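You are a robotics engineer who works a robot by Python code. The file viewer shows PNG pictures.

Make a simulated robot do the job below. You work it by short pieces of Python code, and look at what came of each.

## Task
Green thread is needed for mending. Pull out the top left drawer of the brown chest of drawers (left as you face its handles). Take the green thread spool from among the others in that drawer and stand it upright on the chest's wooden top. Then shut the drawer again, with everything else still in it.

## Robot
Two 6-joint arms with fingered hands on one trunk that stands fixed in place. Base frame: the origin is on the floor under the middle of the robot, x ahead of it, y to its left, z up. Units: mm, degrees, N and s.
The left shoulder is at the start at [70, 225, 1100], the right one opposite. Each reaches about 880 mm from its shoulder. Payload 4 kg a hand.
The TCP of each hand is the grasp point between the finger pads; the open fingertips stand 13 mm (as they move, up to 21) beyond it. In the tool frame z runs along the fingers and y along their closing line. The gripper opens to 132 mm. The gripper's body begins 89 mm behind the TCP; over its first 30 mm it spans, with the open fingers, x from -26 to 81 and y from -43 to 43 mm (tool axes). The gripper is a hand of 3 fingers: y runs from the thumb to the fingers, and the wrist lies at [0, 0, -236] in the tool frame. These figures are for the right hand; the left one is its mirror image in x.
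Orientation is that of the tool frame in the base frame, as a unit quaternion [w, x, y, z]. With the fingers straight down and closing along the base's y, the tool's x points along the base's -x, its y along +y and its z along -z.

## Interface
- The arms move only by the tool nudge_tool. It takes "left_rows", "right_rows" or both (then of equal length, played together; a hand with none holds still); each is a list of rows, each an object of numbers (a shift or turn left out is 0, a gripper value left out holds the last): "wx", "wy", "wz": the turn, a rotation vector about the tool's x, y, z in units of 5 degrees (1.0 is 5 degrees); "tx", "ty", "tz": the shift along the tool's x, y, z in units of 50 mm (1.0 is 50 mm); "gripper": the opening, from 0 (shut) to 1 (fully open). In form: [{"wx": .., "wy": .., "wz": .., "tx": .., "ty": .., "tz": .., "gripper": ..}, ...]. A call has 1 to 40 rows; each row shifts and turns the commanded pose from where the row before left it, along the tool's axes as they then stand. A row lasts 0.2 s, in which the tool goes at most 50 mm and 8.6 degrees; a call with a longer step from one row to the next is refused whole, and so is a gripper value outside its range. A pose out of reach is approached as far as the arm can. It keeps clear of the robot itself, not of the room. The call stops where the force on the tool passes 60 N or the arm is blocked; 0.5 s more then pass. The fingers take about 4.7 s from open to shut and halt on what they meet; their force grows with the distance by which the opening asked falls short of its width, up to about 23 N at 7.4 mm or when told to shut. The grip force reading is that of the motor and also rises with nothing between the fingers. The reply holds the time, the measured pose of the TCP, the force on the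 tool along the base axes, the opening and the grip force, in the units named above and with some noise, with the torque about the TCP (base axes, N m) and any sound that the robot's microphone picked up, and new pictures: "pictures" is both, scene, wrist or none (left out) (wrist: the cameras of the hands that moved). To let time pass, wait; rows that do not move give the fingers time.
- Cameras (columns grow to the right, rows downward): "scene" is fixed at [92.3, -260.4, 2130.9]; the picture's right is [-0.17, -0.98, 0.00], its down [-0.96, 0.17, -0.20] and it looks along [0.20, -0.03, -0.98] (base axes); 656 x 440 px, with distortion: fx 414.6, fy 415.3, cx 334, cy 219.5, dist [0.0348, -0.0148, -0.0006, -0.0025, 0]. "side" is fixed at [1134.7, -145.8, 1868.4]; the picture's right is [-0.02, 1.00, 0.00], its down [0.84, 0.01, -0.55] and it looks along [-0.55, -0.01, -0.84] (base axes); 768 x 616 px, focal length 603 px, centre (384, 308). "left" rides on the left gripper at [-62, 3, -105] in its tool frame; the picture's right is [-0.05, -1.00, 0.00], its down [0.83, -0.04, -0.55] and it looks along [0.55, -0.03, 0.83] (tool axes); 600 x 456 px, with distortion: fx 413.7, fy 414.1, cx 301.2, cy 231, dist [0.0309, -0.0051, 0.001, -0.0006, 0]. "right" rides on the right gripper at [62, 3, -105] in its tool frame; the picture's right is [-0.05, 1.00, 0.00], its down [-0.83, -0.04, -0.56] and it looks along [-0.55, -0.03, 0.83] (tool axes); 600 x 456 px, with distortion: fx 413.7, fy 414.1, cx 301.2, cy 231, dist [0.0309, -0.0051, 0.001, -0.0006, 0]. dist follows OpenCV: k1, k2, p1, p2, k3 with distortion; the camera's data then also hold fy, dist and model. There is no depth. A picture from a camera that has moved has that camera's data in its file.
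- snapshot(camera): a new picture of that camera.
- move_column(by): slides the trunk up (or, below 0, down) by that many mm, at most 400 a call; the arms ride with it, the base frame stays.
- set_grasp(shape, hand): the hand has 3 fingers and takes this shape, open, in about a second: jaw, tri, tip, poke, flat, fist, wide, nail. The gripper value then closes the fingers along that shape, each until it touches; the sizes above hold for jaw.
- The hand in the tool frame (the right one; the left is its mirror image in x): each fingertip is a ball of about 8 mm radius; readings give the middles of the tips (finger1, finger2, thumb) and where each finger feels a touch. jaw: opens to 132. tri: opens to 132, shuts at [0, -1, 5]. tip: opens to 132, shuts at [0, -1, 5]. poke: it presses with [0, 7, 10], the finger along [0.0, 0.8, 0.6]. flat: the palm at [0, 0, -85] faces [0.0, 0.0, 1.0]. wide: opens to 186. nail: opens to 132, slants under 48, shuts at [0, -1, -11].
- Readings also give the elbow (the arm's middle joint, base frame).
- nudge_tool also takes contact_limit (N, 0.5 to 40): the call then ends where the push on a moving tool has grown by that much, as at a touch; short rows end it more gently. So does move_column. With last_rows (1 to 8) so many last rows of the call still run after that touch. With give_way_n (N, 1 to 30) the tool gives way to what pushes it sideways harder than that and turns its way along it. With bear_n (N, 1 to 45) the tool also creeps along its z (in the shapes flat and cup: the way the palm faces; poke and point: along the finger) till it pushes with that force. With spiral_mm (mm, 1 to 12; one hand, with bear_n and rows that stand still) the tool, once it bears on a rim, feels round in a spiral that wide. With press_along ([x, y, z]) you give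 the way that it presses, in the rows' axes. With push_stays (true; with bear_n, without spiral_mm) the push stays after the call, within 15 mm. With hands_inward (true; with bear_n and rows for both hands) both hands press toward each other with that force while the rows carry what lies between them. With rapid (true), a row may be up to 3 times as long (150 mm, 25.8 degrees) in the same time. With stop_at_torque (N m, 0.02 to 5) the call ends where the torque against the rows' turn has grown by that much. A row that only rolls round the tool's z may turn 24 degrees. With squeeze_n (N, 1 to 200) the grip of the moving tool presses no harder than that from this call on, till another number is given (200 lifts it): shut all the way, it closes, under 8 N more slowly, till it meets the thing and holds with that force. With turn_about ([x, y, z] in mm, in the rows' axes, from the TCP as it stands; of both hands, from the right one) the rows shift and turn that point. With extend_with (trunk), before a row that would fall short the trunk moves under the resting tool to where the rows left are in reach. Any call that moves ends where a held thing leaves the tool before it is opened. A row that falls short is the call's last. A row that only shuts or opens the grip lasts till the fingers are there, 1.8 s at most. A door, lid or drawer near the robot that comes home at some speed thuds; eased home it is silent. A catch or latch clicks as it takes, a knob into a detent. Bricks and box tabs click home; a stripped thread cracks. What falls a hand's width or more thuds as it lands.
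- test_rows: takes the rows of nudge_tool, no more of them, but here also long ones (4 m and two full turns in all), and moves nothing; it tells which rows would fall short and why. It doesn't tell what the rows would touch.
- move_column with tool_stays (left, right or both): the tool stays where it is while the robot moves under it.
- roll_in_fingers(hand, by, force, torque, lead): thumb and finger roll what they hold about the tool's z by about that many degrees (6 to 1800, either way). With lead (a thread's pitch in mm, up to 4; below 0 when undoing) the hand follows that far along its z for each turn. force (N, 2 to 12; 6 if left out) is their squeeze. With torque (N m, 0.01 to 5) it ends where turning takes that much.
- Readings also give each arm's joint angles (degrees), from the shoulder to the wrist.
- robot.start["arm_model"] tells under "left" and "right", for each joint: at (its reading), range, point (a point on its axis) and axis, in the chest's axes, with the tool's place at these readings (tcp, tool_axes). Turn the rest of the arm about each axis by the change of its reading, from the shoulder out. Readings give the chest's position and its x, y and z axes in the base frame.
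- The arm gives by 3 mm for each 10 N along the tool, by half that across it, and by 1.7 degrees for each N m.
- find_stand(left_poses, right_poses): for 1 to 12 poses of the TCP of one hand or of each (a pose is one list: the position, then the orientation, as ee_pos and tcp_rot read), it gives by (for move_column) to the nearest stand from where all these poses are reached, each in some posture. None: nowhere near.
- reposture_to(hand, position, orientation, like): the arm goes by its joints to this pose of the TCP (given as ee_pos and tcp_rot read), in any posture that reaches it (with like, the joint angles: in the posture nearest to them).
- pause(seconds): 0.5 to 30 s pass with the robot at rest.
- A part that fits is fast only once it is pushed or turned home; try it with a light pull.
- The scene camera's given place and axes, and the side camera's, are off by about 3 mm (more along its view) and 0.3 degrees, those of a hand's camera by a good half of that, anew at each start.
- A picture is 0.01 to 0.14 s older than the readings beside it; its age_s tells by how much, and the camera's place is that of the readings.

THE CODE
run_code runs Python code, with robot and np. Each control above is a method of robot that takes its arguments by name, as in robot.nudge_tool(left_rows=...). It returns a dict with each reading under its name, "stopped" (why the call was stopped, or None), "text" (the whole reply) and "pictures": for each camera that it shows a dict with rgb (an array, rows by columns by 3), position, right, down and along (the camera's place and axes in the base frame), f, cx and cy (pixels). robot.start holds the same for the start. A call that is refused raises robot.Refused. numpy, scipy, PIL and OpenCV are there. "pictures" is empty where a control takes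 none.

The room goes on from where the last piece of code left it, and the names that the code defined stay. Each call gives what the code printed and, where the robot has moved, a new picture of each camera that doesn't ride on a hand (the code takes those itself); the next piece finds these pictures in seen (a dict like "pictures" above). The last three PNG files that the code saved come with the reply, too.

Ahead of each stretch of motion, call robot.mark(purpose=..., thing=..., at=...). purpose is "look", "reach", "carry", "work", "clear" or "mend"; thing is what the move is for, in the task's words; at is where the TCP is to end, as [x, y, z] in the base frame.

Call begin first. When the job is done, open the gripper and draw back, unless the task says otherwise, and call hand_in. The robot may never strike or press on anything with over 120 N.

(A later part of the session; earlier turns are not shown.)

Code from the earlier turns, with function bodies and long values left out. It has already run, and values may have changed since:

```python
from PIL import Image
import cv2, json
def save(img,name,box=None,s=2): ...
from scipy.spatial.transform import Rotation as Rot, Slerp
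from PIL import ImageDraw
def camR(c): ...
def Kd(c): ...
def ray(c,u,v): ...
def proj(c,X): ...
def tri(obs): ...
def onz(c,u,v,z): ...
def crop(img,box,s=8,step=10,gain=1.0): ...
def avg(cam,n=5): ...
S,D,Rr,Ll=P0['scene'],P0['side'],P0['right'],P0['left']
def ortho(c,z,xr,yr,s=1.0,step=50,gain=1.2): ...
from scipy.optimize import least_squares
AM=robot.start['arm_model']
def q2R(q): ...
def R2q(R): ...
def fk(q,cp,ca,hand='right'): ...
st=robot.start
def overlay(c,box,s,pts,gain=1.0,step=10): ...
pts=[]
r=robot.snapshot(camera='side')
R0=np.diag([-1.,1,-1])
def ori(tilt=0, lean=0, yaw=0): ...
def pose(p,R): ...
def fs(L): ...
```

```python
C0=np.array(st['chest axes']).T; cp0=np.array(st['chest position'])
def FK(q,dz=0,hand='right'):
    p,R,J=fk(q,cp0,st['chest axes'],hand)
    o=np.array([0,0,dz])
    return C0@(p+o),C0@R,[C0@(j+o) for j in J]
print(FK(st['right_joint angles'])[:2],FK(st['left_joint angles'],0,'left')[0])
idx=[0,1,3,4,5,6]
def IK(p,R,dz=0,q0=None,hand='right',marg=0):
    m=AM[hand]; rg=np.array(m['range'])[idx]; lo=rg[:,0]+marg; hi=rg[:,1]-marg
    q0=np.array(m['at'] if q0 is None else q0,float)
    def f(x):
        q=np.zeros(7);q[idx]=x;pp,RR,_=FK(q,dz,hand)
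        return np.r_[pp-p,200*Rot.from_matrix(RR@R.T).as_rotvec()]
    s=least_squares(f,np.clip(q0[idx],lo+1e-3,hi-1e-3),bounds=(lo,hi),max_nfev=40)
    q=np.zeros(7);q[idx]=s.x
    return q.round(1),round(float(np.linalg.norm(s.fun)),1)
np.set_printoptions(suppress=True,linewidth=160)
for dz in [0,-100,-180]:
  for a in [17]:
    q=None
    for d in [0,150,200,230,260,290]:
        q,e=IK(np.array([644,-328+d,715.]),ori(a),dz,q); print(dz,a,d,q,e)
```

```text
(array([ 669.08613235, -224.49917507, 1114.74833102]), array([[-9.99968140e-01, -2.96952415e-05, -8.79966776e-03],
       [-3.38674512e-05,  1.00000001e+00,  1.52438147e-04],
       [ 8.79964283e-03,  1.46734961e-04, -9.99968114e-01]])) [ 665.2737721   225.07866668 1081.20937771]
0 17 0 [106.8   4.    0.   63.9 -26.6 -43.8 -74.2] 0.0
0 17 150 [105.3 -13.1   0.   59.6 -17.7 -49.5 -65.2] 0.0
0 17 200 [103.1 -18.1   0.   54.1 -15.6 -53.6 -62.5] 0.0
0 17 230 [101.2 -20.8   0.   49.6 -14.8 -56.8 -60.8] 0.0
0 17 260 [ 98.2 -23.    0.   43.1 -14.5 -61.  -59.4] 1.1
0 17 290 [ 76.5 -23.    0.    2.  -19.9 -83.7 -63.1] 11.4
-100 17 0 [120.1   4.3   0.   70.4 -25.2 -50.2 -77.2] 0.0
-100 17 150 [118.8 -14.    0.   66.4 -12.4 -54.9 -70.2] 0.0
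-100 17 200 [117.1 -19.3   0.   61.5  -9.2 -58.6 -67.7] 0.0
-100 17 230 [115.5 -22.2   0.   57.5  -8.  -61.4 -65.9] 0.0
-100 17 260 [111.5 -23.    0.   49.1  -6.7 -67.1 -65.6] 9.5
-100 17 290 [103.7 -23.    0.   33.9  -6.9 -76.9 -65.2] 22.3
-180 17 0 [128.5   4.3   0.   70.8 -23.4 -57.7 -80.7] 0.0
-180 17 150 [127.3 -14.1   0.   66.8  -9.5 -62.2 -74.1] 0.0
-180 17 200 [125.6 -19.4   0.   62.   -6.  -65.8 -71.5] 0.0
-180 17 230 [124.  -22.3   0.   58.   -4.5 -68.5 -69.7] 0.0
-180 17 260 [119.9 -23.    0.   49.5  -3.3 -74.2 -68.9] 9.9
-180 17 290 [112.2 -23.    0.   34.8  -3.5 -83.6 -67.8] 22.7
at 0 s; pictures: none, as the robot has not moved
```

```python
from scipy.interpolate import CubicSpline, PchipInterpolator
last=dict(st)
def cur(h='right'): return np.array(last[h+'_ee_pos'],float),q2R(last[h+'_tcp_rot'])
def rows_from(p0,Ra,poses,grips=None):
    rows=[];p,R=np.array(p0,float),Ra
    for i,(p1,R1) in enumerate(poses):
        t=R.T@(np.array(p1)-p)/50; w=np.degrees(Rot.from_matrix(R.T@R1).as_rotvec())/5
        r=dict(tx=float(t[0]),ty=float(t[1]),tz=float(t[2]),wx=float(w[0]),wy=float(w[1]),wz=float(w[2]))
        if grips is not None and grips[i] is not None: r['gripper']=float(grips[i])
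        rows.append(r);p,R=np.array(p1,float),R1
    return rows
def ease(n):
    t=np.arange(1,n+1)/n; return (1-np.cos(np.pi*t))/2
def line(p0,Ra,p1,Rb,n):
    sl=Slerp([0,1],Rot.from_matrix([Ra,Rb]))
    return [(np.array(p0)+(np.array(p1)-np.array(p0))*s,sl(min(s,1)).as_matrix()) for s in ease(n)]
def show(r,h='right'):
    for k in ['stopped','time_s']+[h+'_'+x for x in ['ee_pos','tcp_rot','ft_force','wrist_torque','opening','grasp_force','fingertips','joint angles']]+['chest position']:
        print(k,r.get(k))
def go(rows,**kw):
    r=robot.nudge_tool(right_rows=rows,**kw); last.update(r); print(r['text']); return r
p,R=cur()
for a in [15,18,22]:
    Rh=ori(a); G=np.array([644,-328,718.])+5*Rh[:,2]
    poses=[(G-70*Rh[:,2],Rh),(G,Rh)]+[(G+[0,d,0],Rh) for d in [100,200,220,230,240,250,260,270,280]]
    print(a,robot.test_rows(right_rows=rows_from(p,R,poses))['text'])
```

```text
15 every row is in reach
right fingertips at the last pose, as now bent (base frame): [[640.0, 21.0, 688.0], [664.0, 21.0, 689.0], [651.0, -123.0, 728.0]]
18 right hand would fall short: row 11 (row 11: joint 2 at its end (1 is at the shoulder); short by 10.0 mm and 0.0 degrees; the last pose is in reach with the trunk moved by -50.0 mm; with extend_with the robot looks for a place from which the rows are in reach)
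right fingertips at the last pose, as now bent (base frame): [[640.0, 19.0, 685.0], [664.0, 19.0, 685.0], [650.0, -122.0, 732.0]]
22 right hand would fall short: row 9, 10, 11 (row 9: joint 2 at its end (1 is at the shoulder); short by 6.0 mm and 0.0 degrees; no clear posture reaches the last pose from here; with extend_with the robot looks for a place from which the rows are in reach)
right fingertips at the last pose, as now bent (base frame): [[640.0, 17.0, 680.0], [664.0, 17.0, 680.0], [650.0, -121.0, 737.0]]
at 0 s; pictures: scene, side
```

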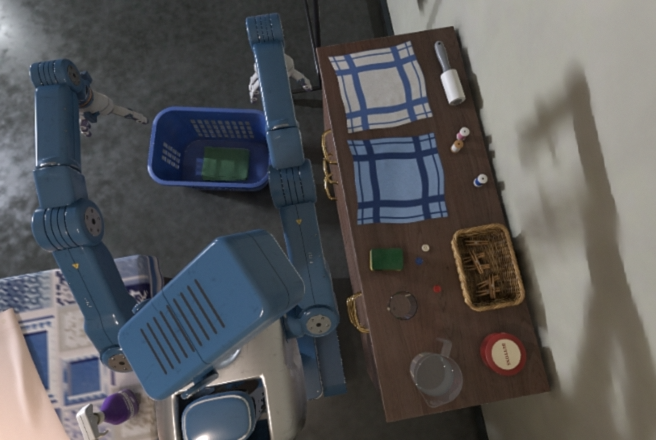

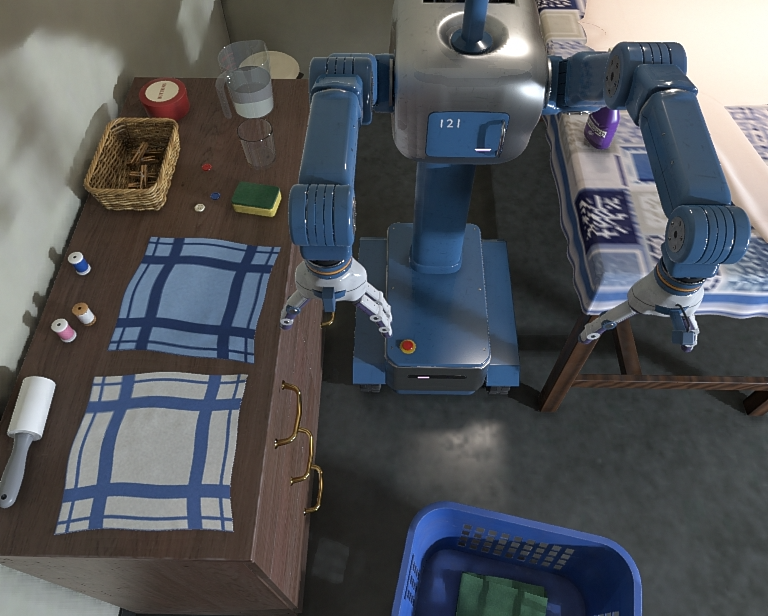

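```python
Rh=ori(18); BAR=np.array([644,-327,718.]); G=BAR+5*Rh[:,2]
pre=G-70*Rh[:,2]
p,R=cur()
poses=line(p,R,pre,Rh,19)
rows=rows_from(p,R,poses,[28/132]*19)
robot.mark(purpose='reach',thing='handle of the top left drawer',at=G.tolist())
r=go(rows)
W=avg('right',3); D1=avg('side',3)
hp=[(np.array([[708.3,-370.8,717],[580.3,-370.8,717],BAR]),'red')]
overlay(W,(0,0,600,456),2,hp,step=50,gain=1.2).save('a.png')
overlay(D1,(255,280,385,460),6,hp,gain=1.2).save('b.png')
```

```text
time_s: 4.4
left_ee_pos: [664.7, 225.3, 1080.7]
left_tcp_rot: [0.005, 0.0, 1.0, -0.001]
left_ft_force: [0.2, 0.0, 0.5]
left_wrist_torque: [0.01, 0.0, -0.03]
left_opening: 132.1
left_grasp_force: 0.1
left_shape: jaw
left_fingertips: [[-12.8, 74.3, 4.2], [11.5, 74.0, 5.8], [0.2, -75.0, 4.0]]
left_joint angles: [135.3, 0.0, 0.0, 46.8, 0.1, -86.7, 89.9]
left_elbow: [317.4, 225.0, 1305.1]
right_ee_pos: [649.0, -306.3, 777.6]
right_tcp_rot: [0.012, 0.002, 0.988, -0.156]
right_ft_force: [-0.5, 0.2, 0.0]
right_wrist_torque: [0.02, 0.0, 0.0]
right_opening: 27.7
right_grasp_force: 0.1
right_shape: jaw
right_fingertips: [[12.5, 22.3, 4.6], [-12.7, 22.0, 4.7], [-0.4, -22.8, 3.9]]
right_joint angles: [115.6, 1.1, 0.0, 69.2, -25.6, -46.5, -72.9]
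right_elbow: [374.2, -231.0, 1213.7]
right joints allow a turn about the tool's z of: [240.0, -90.0]
trunk travel left (down, up): [-633.0, 207.0]
chest position: [21.4, 0.4, 1100.4]
chest axes: [[0.9998, 0.0, -0.0192], [0.0, 1.0, 0.0], [0.0192, 0.0, 0.9998]]
at 4 s; pictures: scene, side, a.png, b.png
```

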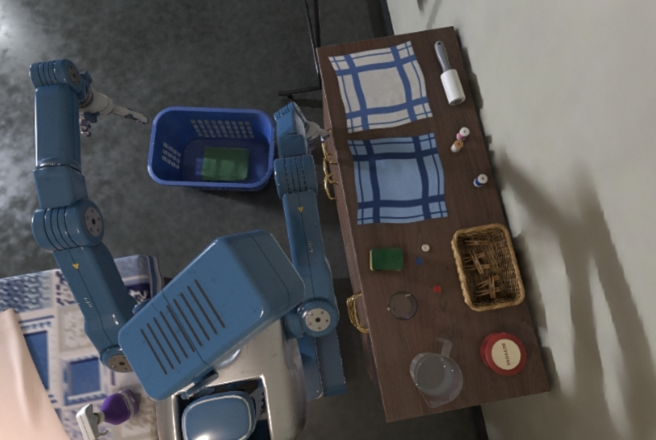

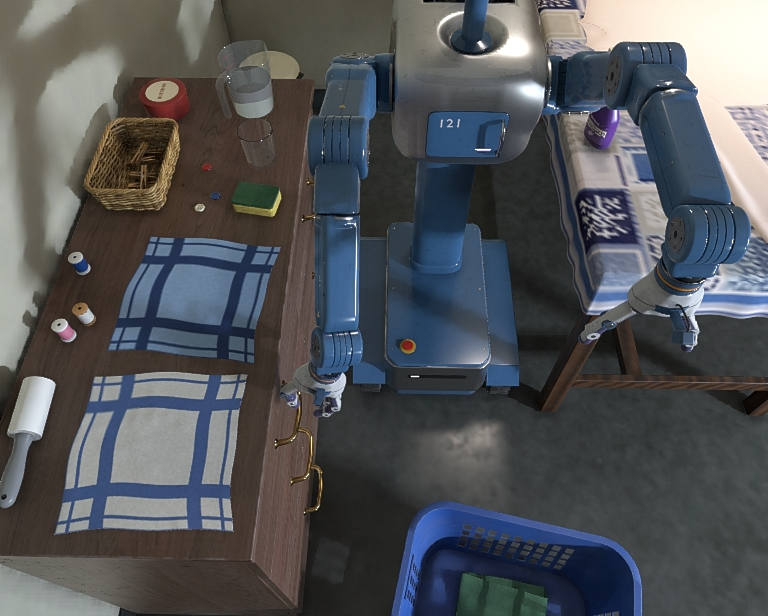

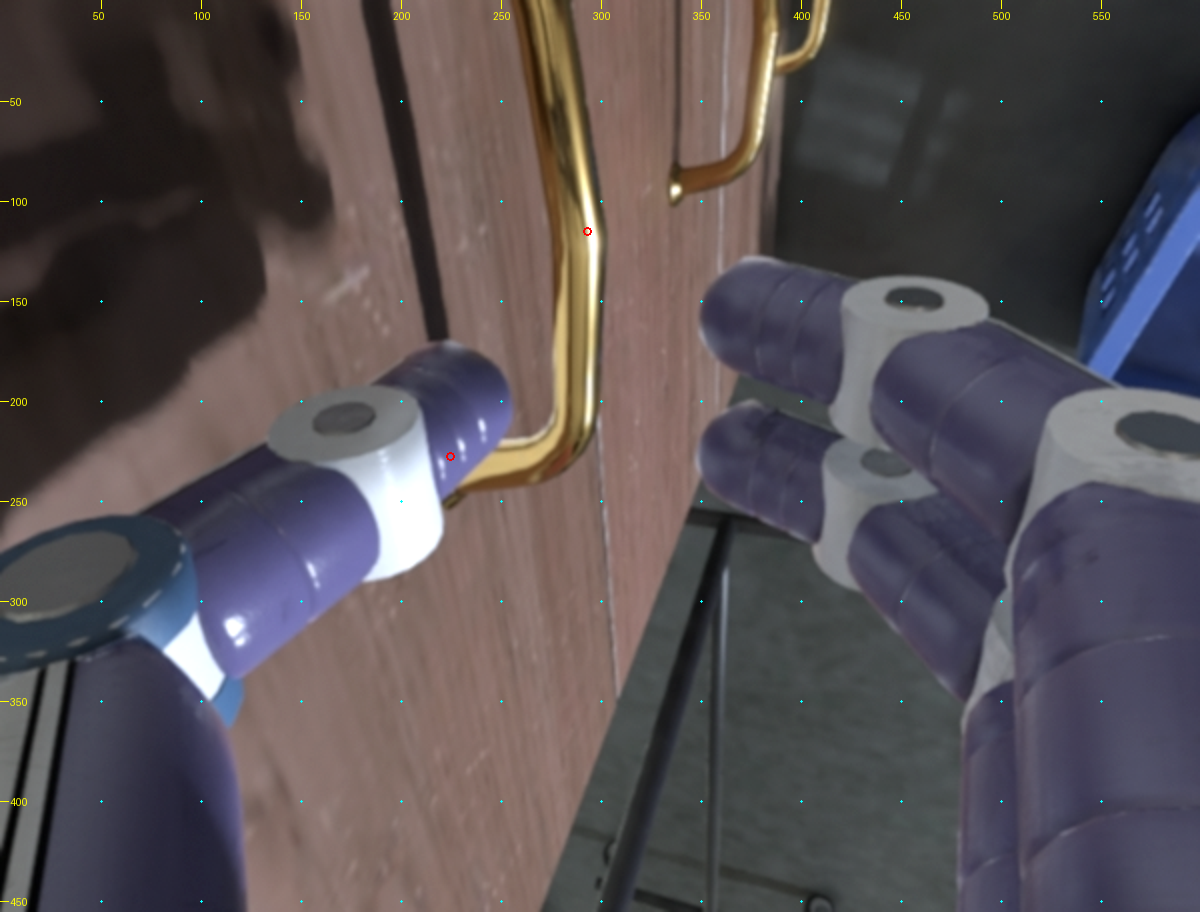

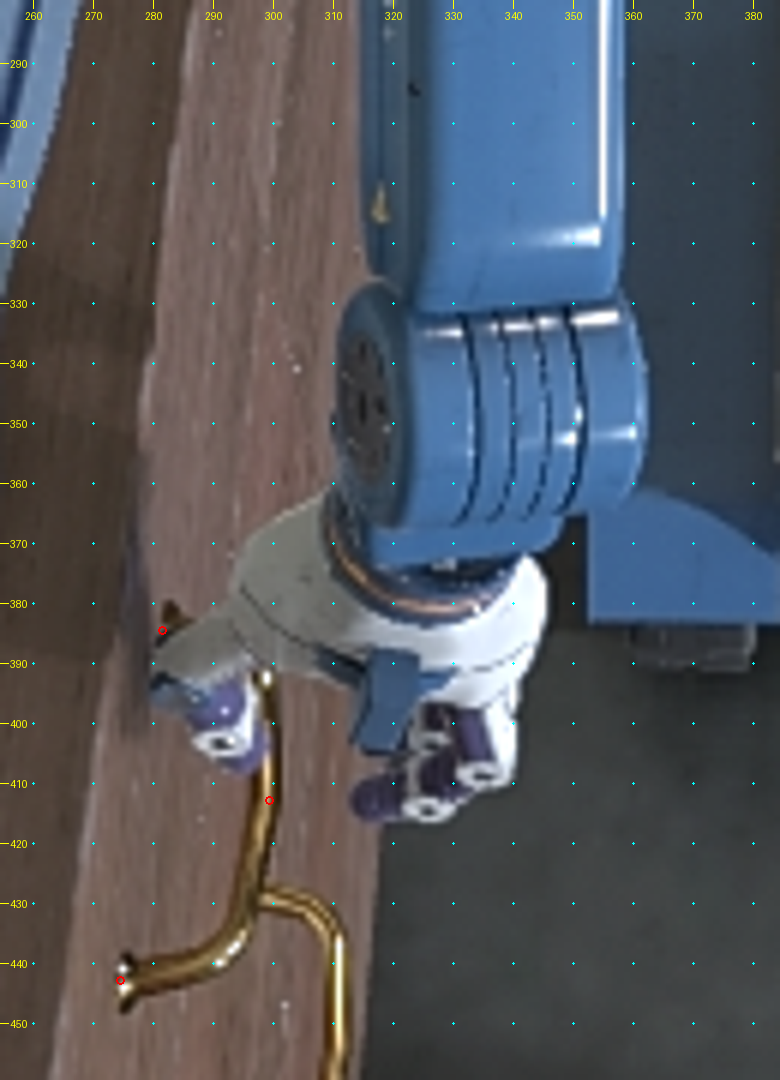

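```python
p,R=cur()
def ontoolx(c,u,v,x):
    o,d=ray(c,u,v); o=R.T@(o-p); d=R.T@d
    return (o+d*(x-o[0])/d[0]).round(1)
for x in [9,12]:
    print('thumb knuckle',ontoolx(W,28,288,x),'edge',ontoolx(W,92,280,x),'thumb distal',ontoolx(W,171,207,x),ontoolx(W,134,218,x))
    print('finger distal',ontoolx(W,456,148,x+12),'mid',ontoolx(W,585,215,x+12))
print('bar mid',tri([(W,289,118),(D,299,413)]))
print('bar far corner',tri([(W,281,224),(D,293.5,437),(Rr,201.5,58.5)]))
print('foot2',tri([(W,336,91),(D,291,480.5),(Rr,214,37.5)]))
print('foot1',tri([(W,224,233),(D,275.3,443.3),(Rr,176.5,70.5)]))
k=ontoolx(W,28,288,11); k[0]=0
print(R@k+p, proj(D1,R@k+p), proj(D1,R@k+p+[0,-11,0]))
```

```text
thumb knuckle [  9.  -52.7 -43.4] edge [  9.  -40.6 -41.8] thumb distal [  9.  -32.  -13.5] [  9.  -40.  -18.2]
finger distal [ 21.   40.  -12.1] mid [ 21.   52.4 -44. ]
thumb knuckle [ 12.  -49.4 -47. ] edge [ 12.  -38.1 -45.5] thumb distal [ 12.  -29.9 -18.8] [ 12.  -37.5 -23.2]
finger distal [ 24.   37.4 -19. ] mid [ 24.   48.9 -48.6]
bar mid (array([ 644.7, -328. ,  719.7]), [0.3, 0.3])
bar far corner (array([ 696.4, -336.2,  722.4]), [0.7, 2.8, 3.4])
foot2 (array([ 708.5, -370. ,  474.8]), [0.7, 0.8, 1.5])
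foot1 (array([ 708.9, -370. ,  719.7]), [0.8, 1.6, 1.9])
[ 647.55482917 -340.23174167  836.71377495] [[284.84408054 389.30195143]] [[278.99331149 389.21071208]]
at 4 s; pictures: none, as the robot has not moved
```

```python
Rh=ori(27); BAR=np.array([644.7,-328,719.5]); G=BAR+2*Rh[:,2]+1.5*Rh[:,1]
p,R=cur()
n=14
sl=Slerp([0,1],Rot.from_matrix([R,Rh]))
poses=[(p+(G-p)*(i+1)/n, sl(min(1,(i+1)/9)).as_matrix()) for i in range(n)]
for pp,RR in poses[6:]:
    b=RR.T@(BAR-pp); print(b.round(1), 'knuckle y',((RR@[0,-50,-46]+pp)[1]-12).round(1))
rows=rows_from(p,R,poses,[25/132]*n)
robot.mark(purpose='reach',thing='handle of the top left drawer',at=G.tolist())
r=go(rows,contact_limit=5)
W=avg('right',2); D1=avg('side',2)
p,R=cur(); print('bar in tool',R.T@(BAR-p))
overlay(W,(0,0,600,456),2,[(BAR,'red')],step=50,gain=1.2).save('a.png')
overlay(D1,(255,300,385,480),6,[(BAR,'red')],gain=1.2).save('b.png')
```

```text
[ 2.3  1.7 29.9] knuckle y -354.8
[ 1.9  1.7 25.3] knuckle y -355.2
[ 1.5  1.6 20.7] knuckle y -355.6
[ 1.2  0.9 16.2] knuckle y -357.2
[ 0.9  0.3 11.6] knuckle y -358.7
[ 0.6 -0.3  7.1] knuckle y -360.2
[ 0.3 -0.9  2.5] knuckle y -361.7
[ 0.  -1.5 -2. ] knuckle y -363.2
time_s: 8.2
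left_ee_pos: [664.8, 225.3, 1080.7]
left_tcp_rot: [0.005, 0.0, 1.0, -0.001]
left_ft_force: [0.2, -0.2, 0.0]
left_wrist_torque: [-0.03, -0.02, 0.0]
left_opening: 132.1
left_grasp_force: 0.0
left_shape: jaw
left_fingertips: [[-12.8, 74.3, 4.2], [11.5, 74.0, 5.8], [0.2, -75.0, 4.0]]
left_joint angles: [135.3, 0.0, 0.0, 46.8, 0.1, -86.7, 89.9]
left_elbow: [317.4, 225.0, 1305.1]
right_ee_pos: [645.6, -327.4, 718.0]
right_tcp_rot: [0.001, 0.002, 0.973, -0.233]
right_ft_force: [-0.1, 0.1, -0.3]
right_wrist_torque: [0.01, -0.01, 0.01]
right_opening: 26.2
right_grasp_force: 0.0
right_shape: jaw
right_fingertips: [[12.1, 20.2, 4.3], [-12.1, 20.1, 4.8], [0.5, -20.8, 4.0]]
right_joint angles: [105.0, -0.4, 0.0, 62.3, -37.3, -48.2, -62.5]
right_elbow: [388.7, -223.0, 1153.2]
right joints allow a turn about the tool's z of: [230.0, -100.0]
trunk travel left (down, up): [-633.0, 207.0]
chest position: [21.5, 0.5, 1100.4]
chest axes: [[0.9998, 0.0, -0.0193], [0.0, 1.0, 0.0], [0.0193, 0.0, 0.9998]]
bar in tool [ 0.89362492 -1.21825912 -1.06643294]
at 8 s; pictures: scene, side, a.png, b.png
```

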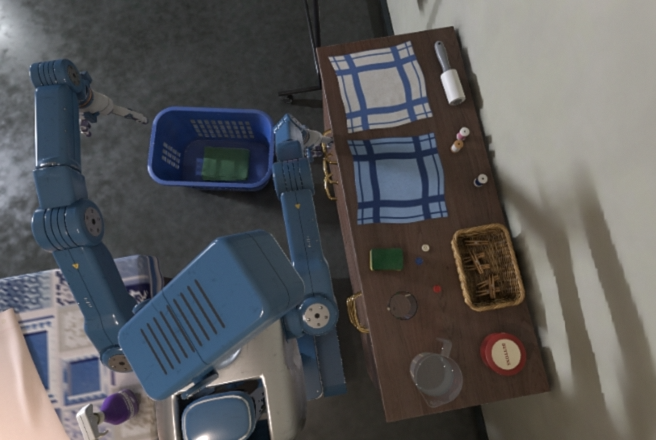

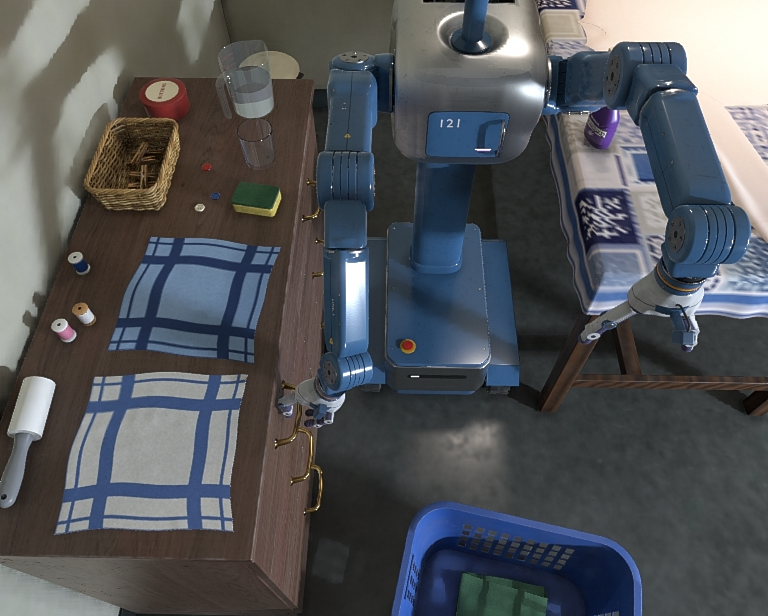

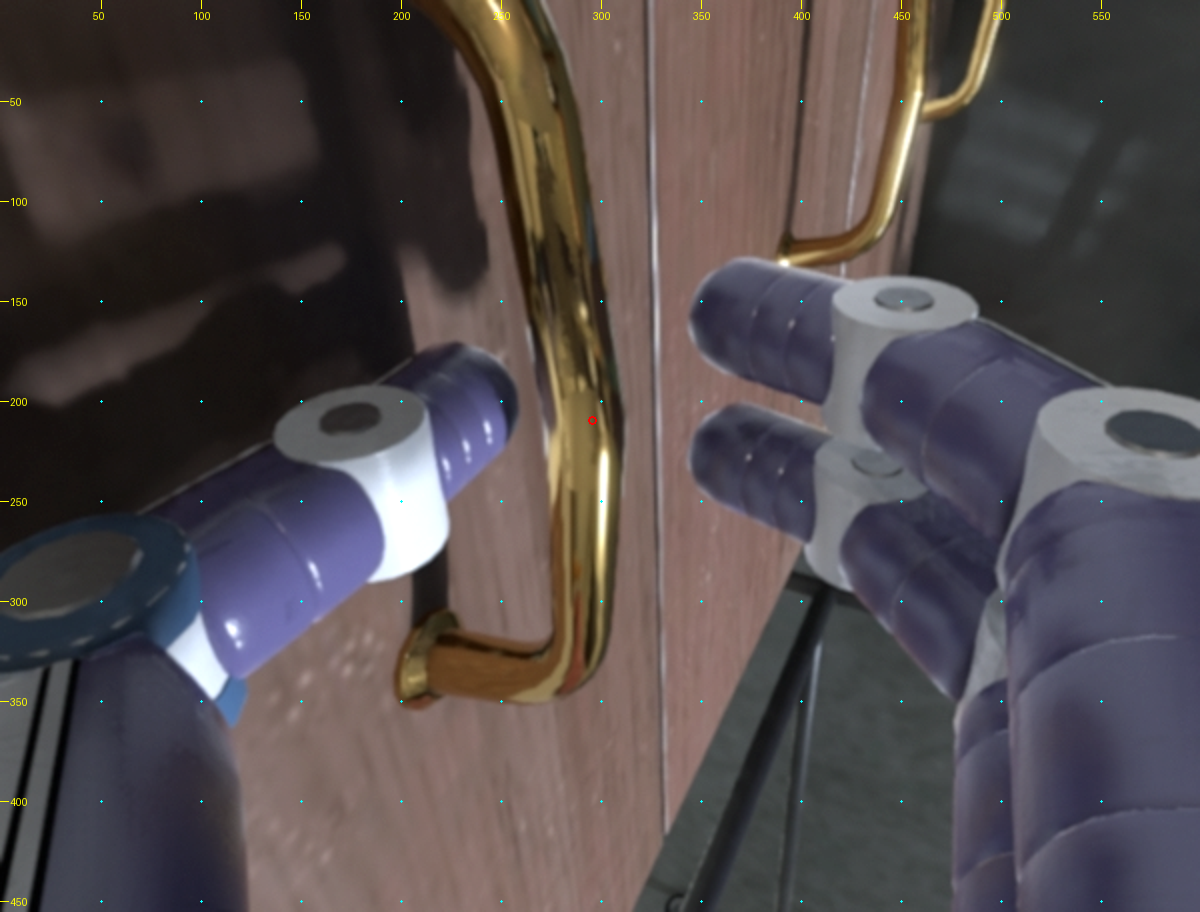

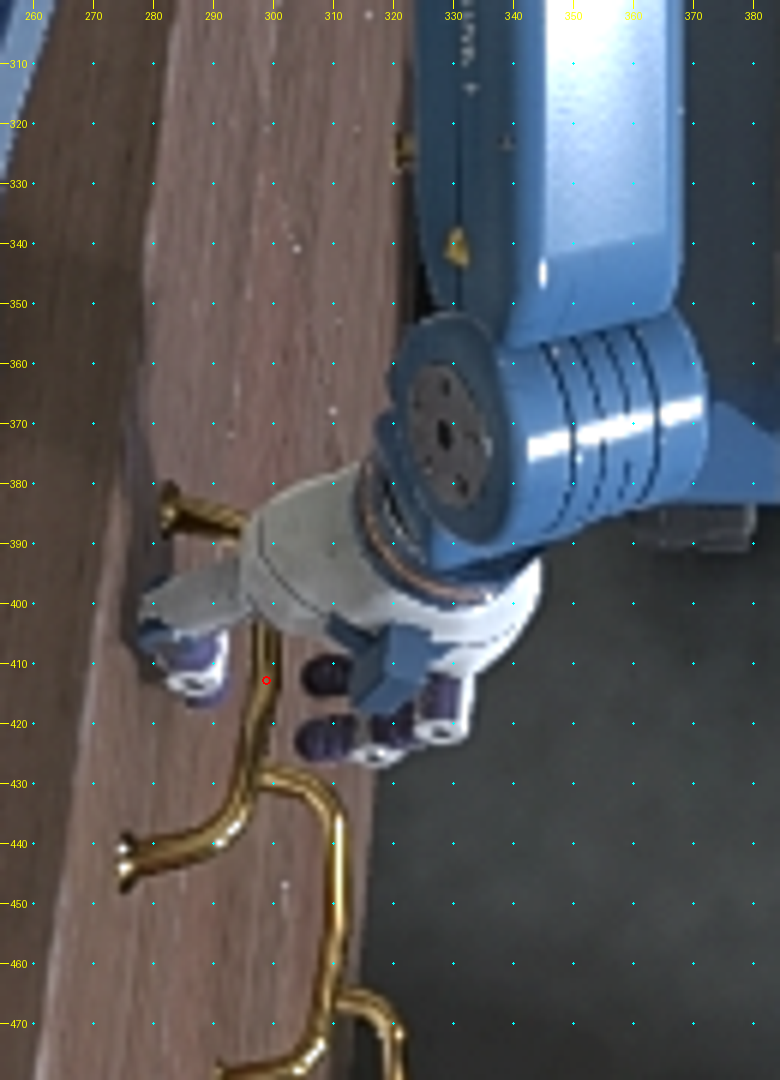

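```python
def go(rows,**kw):
    r=robot.nudge_tool(right_rows=rows,**kw); last.update(r)
    print('\n'.join(l for l in r['text'].split('\n') if not l.startswith('left_') and not l.startswith('chest axes'))); return r
r=go([dict(gripper=0.0)])
p,R=cur()
ds=[100,180,200,210,220,230,240,250,260]
print(robot.test_rows(right_rows=rows_from(p,R,[(p+[0,d,0],R) for d in ds]))['text'])
W=avg('right',2)
overlay(W,(0,0,600,456),2,[(BAR,'red')],step=50,gain=1.2).save('a.png')
```

```text
time_s: 10.3
right_ee_pos: [644.7, -330.9, 714.3]
right_tcp_rot: [-0.002, 0.001, 0.973, -0.232]
right_ft_force: [0.0, -7.5, -2.4]
right_mean force: [0.08, -1.86, -0.15]
right_wrist_torque: [0.06, 0.01, -0.02]
right_opening: 2.0
right_grasp_force: 23.2
right_shape: jaw
right_fingertips: [[11.2, 2.6, 2.2], [-11.7, 1.6, 2.9], [0.0, -6.9, 2.1]]
right_touch: [[10.9, 0.8, -3.2], [-10.9, 0.9, -2.6], [0.2, -5.4, -5.4]]
right_joint angles: [104.6, -0.1, 0.0, 62.1, -37.4, -48.1, -62.6]
right_elbow: [390.5, -220.6, 1151.0]
right joints allow a turn about the tool's z of: [230.0, -100.0]
trunk travel left (down, up): [-633.0, 207.0]
chest position: [22.1, -1.1, 1099.1]
right hand would fall short: row 7, 8, 9 (row 7: joint 2 at its end (1 is at the shoulder); short by 6.0 mm and 0.0 degrees; no clear posture reaches the last pose from here; with extend_with the robot looks for a place from which the rows are in reach)
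right fingertips at the last pose, as now bent (base frame): [[632.0, -68.0, 714.0], [656.0, -68.0, 714.0], [644.0, -77.0, 719.0]]
at 10 s; pictures: scene, side, a.png
```

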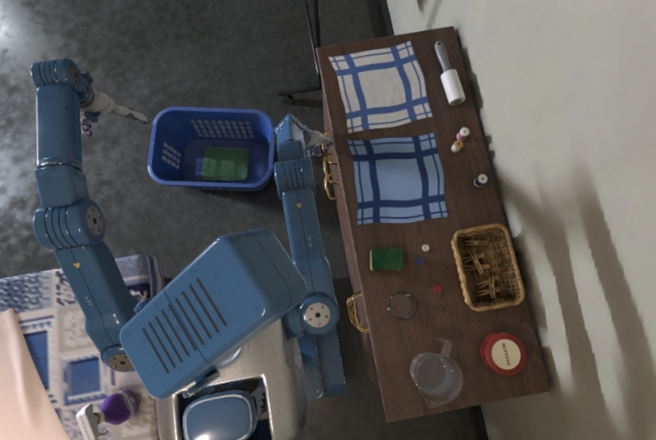

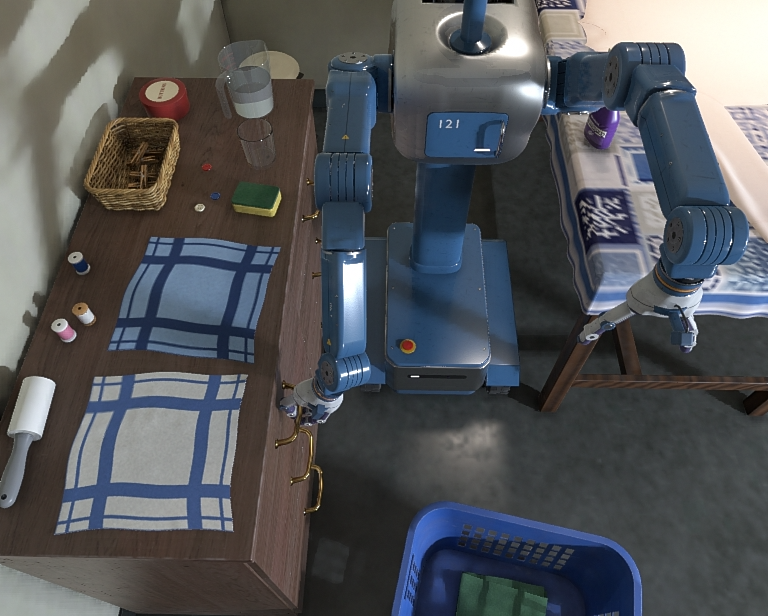

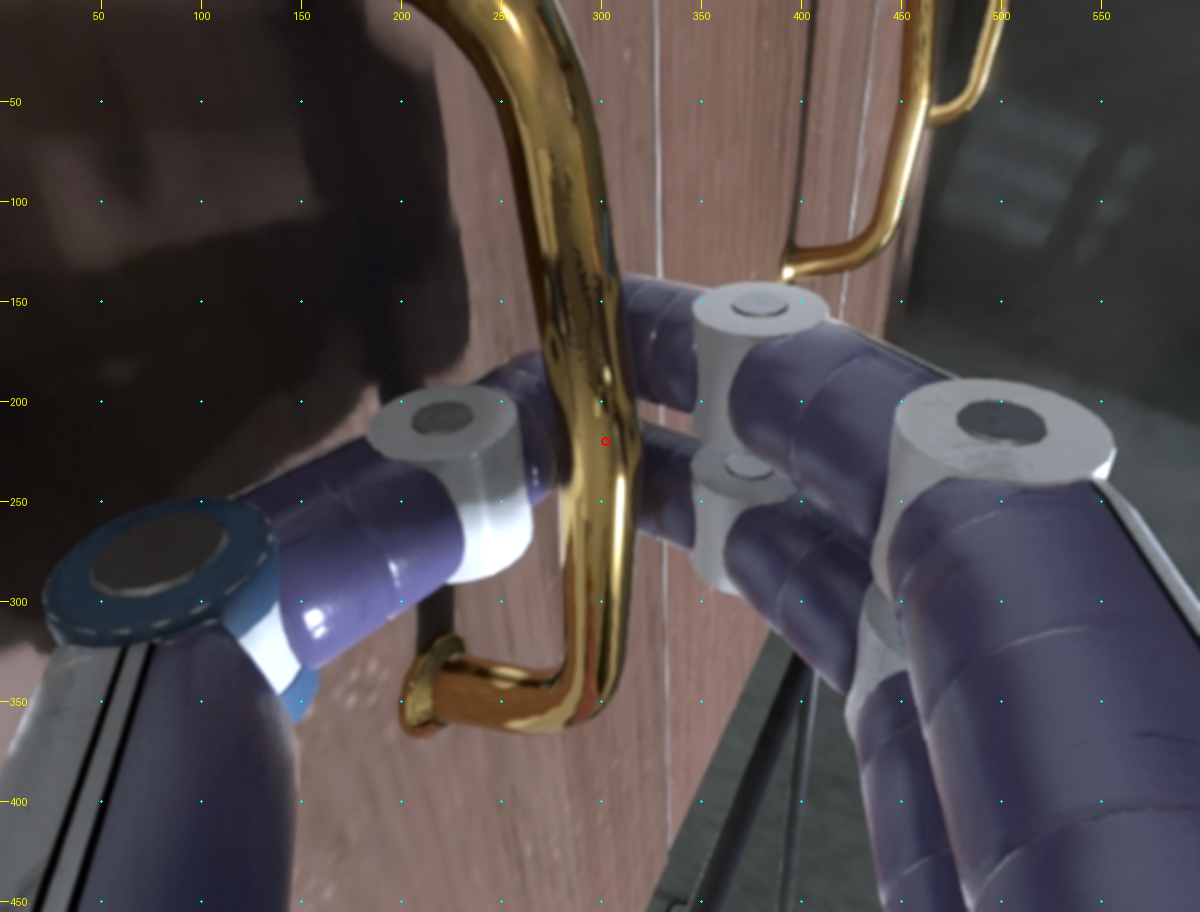

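```python
p,R=cur()
b=np.array([0,-1.5,-7.]); B0=p+R@b
Rend=Rot.from_euler('x',5,degrees=True).as_matrix()@R
poses=[(B-RR@b,RR) for B,RR in line(B0,R,B0+[0,243,-2],Rend,24)]
rows=rows_from(p,R,poses)
t=robot.test_rows(right_rows=rows)['text']; print(t)
if t.startswith('every'):
    robot.mark(purpose='work',thing='top left drawer',at=poses[-1][0].tolist())
    r=go(rows)
    D2=avg('side',4); S2=avg('scene',4)
    crop(D2['rgb'],(240,220,460,600),3.5,step=20,gain=1.4).save('a.png')
    crop(S2['rgb'],(230,30,370,260),5,step=20,gain=1.6).save('b.png')
```

```text
every row is in reach
right fingertips at the last pose, as now bent (base frame): [[633.0, -84.0, 712.0], [657.0, -84.0, 712.0], [645.0, -93.0, 716.0]]
time_s: 15.6
right_ee_pos: [644.3, -87.0, 712.3]
right_tcp_rot: [-0.006, 0.002, 0.981, -0.196]
right_ft_force: [3.3, -3.4, 0.1]
right_wrist_torque: [0.01, 0.06, -0.01]
right_opening: 0.0
right_grasp_force: 22.5
right_shape: jaw
right_fingertips: [[12.1, 0.3, 2.4], [-12.0, 0.0, 3.2], [0.3, -4.8, 2.4]]
right_joint angles: [95.0, -22.9, 0.0, 38.7, -20.7, -66.1, -56.7]
right_elbow: [370.1, -99.6, 1095.0]
right joints allow a turn about the tool's z of: [230.0, -110.0]
trunk travel left (down, up): [-633.0, 207.0]
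chest position: [21.1, -0.4, 1100.7]
at 16 s; pictures: scene, side, a.png, b.png
```

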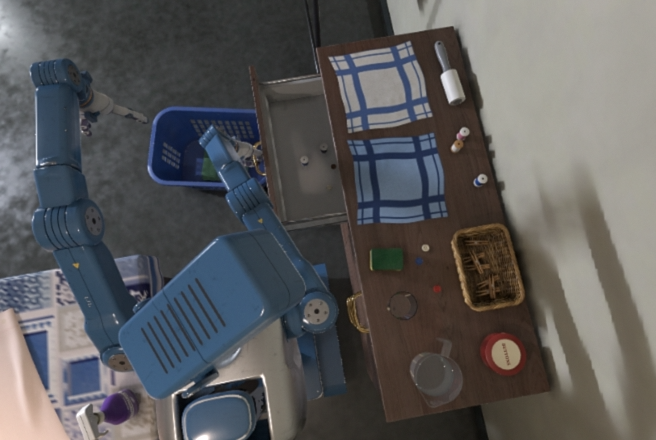

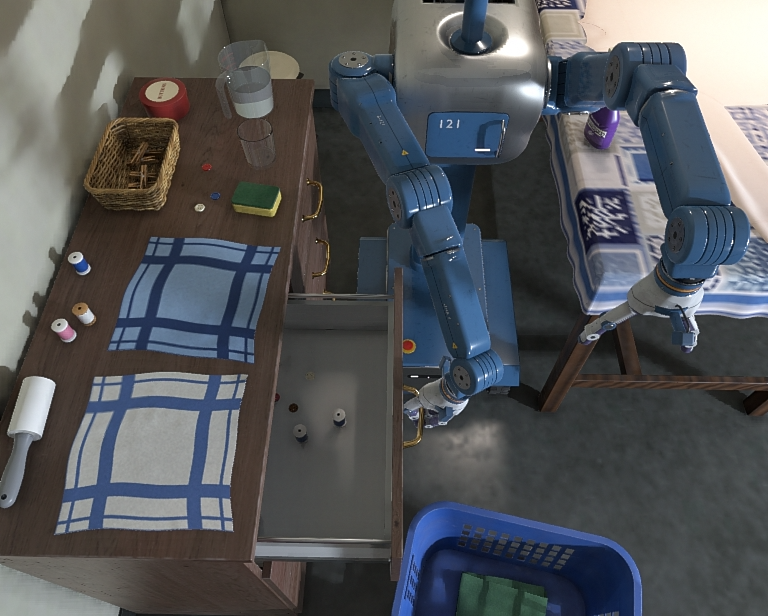

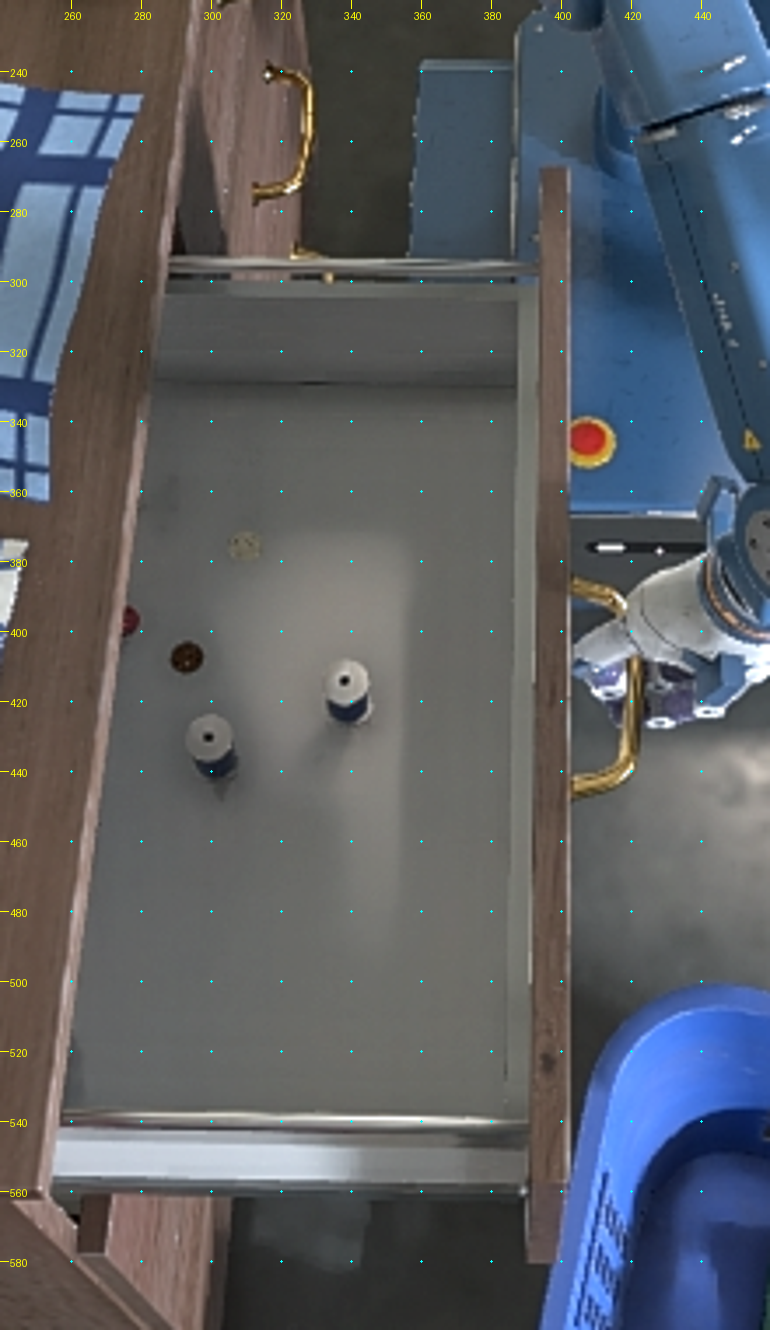

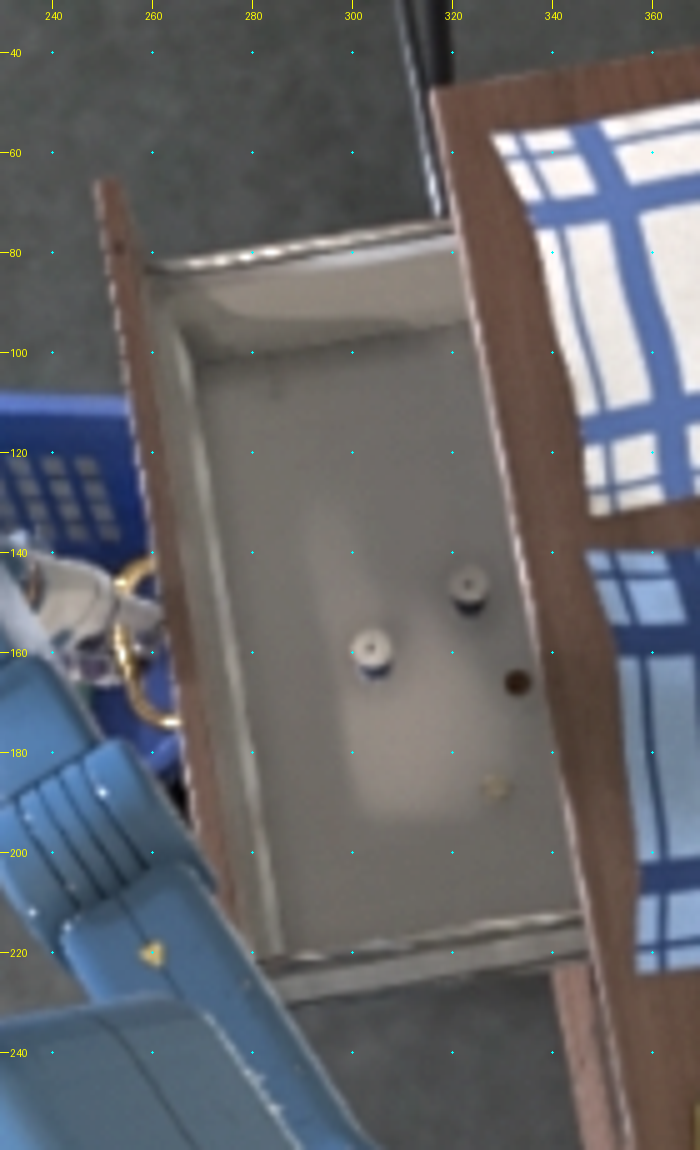

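```python
L2=avg('left',4); W2=avg('right',3)
crop(D2['rgb'],(262,360,362,455),10,step=20,gain=1.9).save('a.png')
crop(L2['rgb'],(300,0,600,300),3.5,step=50,gain=1.4).save('b.png')
crop(W2['rgb'],(0,0,600,456),1.6,step=50,gain=1.1).save('c.png')
print(tri([(D2,338,414),(S2,303.6,159.2)]),tri([(D2,299.2,430),(S2,323.3,146.5)]),tri([(D2,292.8,407.3),(S2,333,166)]))
```

```text
(array([ 628.1, -246.2,  680. ]), [5.3, 5.3]) (array([ 664.8, -325.4,  679. ]), [4.8, 4.8]) (array([ 597.3, -350.1,  640.4]), [5.0, 5.0])
at 16 s; pictures: a.png, b.png, c.png
```

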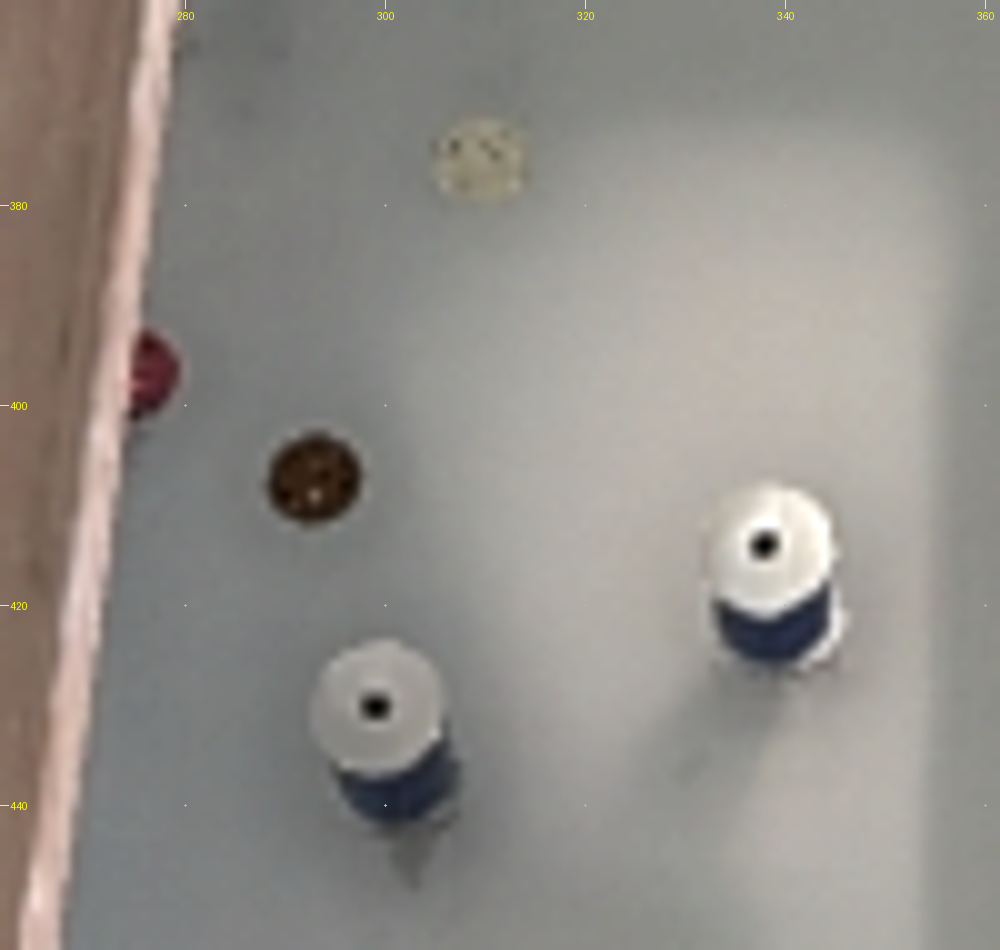

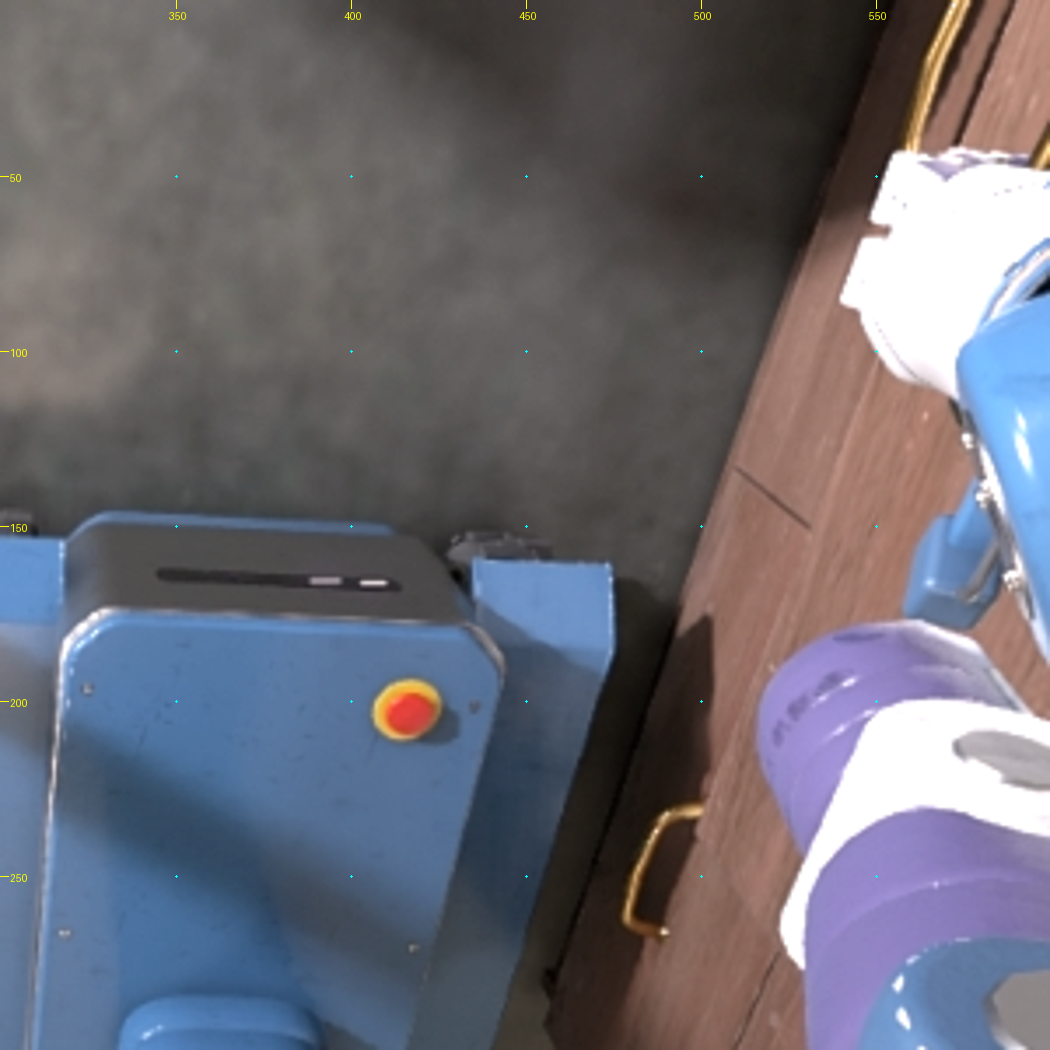

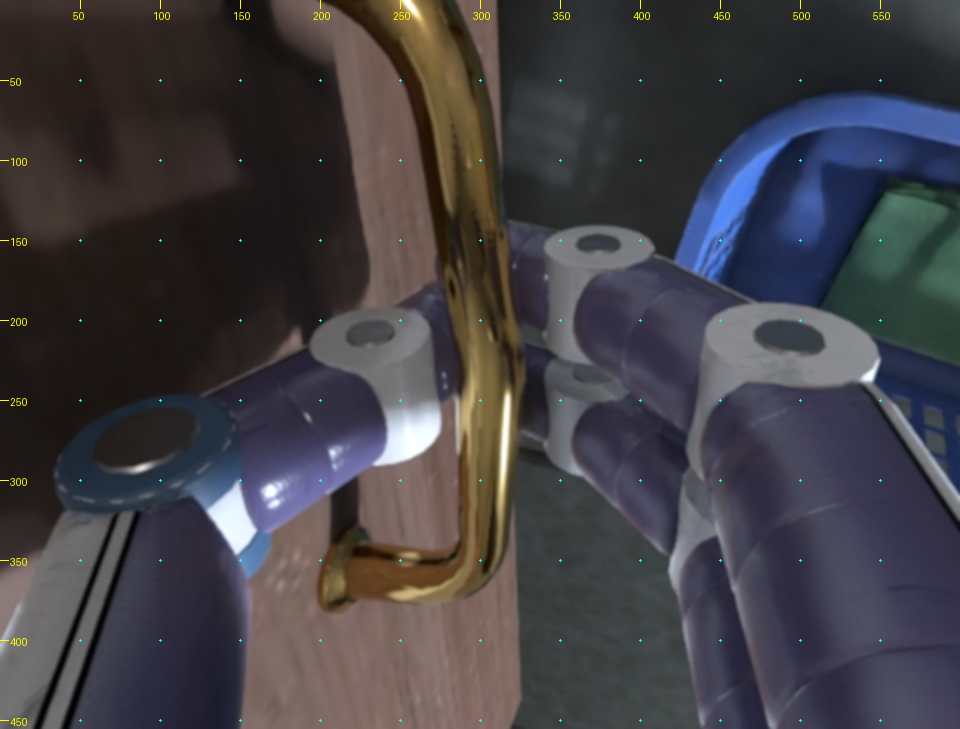

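```python
def ony(c,u,v,y):
    o,r=ray(c,u,v);return (o+r*(y-o[1])/r[1]).round(1)
p,R=cur()
B=tri([(W2,306,235),(D2,421.5,415)]); print('bar',B,R.T@(B[0]-p))
print('foot',onz(W2,214,357,719.7))
print('panel far top',tri([(D2,396.5,557.5),(S2,251,65.3)]))
for z in [830,836]:
    print([onz(D2,u,v,z) for u,v in [(393.8,268),(401.8,268),(391,557),(402.3,557),(392.7,400),(402.3,400)]])
print('rail near',tri([(D2,340,295.5),(S2,316,217.5)]),'rail far',tri([(D2,325,539),(S2,290,79.5)]))
crop(D2['rgb'],(370,255,420,335),12,gain=1.6).save('a.png')
crop(D2['rgb'],(370,510,420,590),12,gain=1.6).save('b.png')
```

```text
bar (array([646.2, -78.7, 723.7]), [0.9, 0.9]) [ -1.7226389    3.28514554 -13.73682401]
foot [ 717.6 -125.3  719.7]
panel far top (array([ 938.6, -124. ,  828.1]), [4.9, 4.9])
[array([ 355. , -138.1,  830. ]), array([ 354.7, -120.9,  830. ]), array([ 938.9, -137.8,  830. ]), array([ 938.6, -119.5,  830. ]), array([ 662.8, -137.6,  830. ]), array([ 662.5, -119.6,  830. ])]
[array([ 359.5, -138.1,  836. ]), array([ 359.2, -121. ,  836. ]), array([ 940. , -137.8,  836. ]), array([ 939.7, -119.7,  836. ]), array([ 665.6, -137.6,  836. ]), array([ 665.3, -119.8,  836. ])]
rail near (array([ 385.4, -253.1,  767.3]), [2.7, 2.7]) rail far (array([ 899.2, -247.4,  768.8]), [5.2, 5.2])
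at 16 s; pictures: a.png, b.png
```

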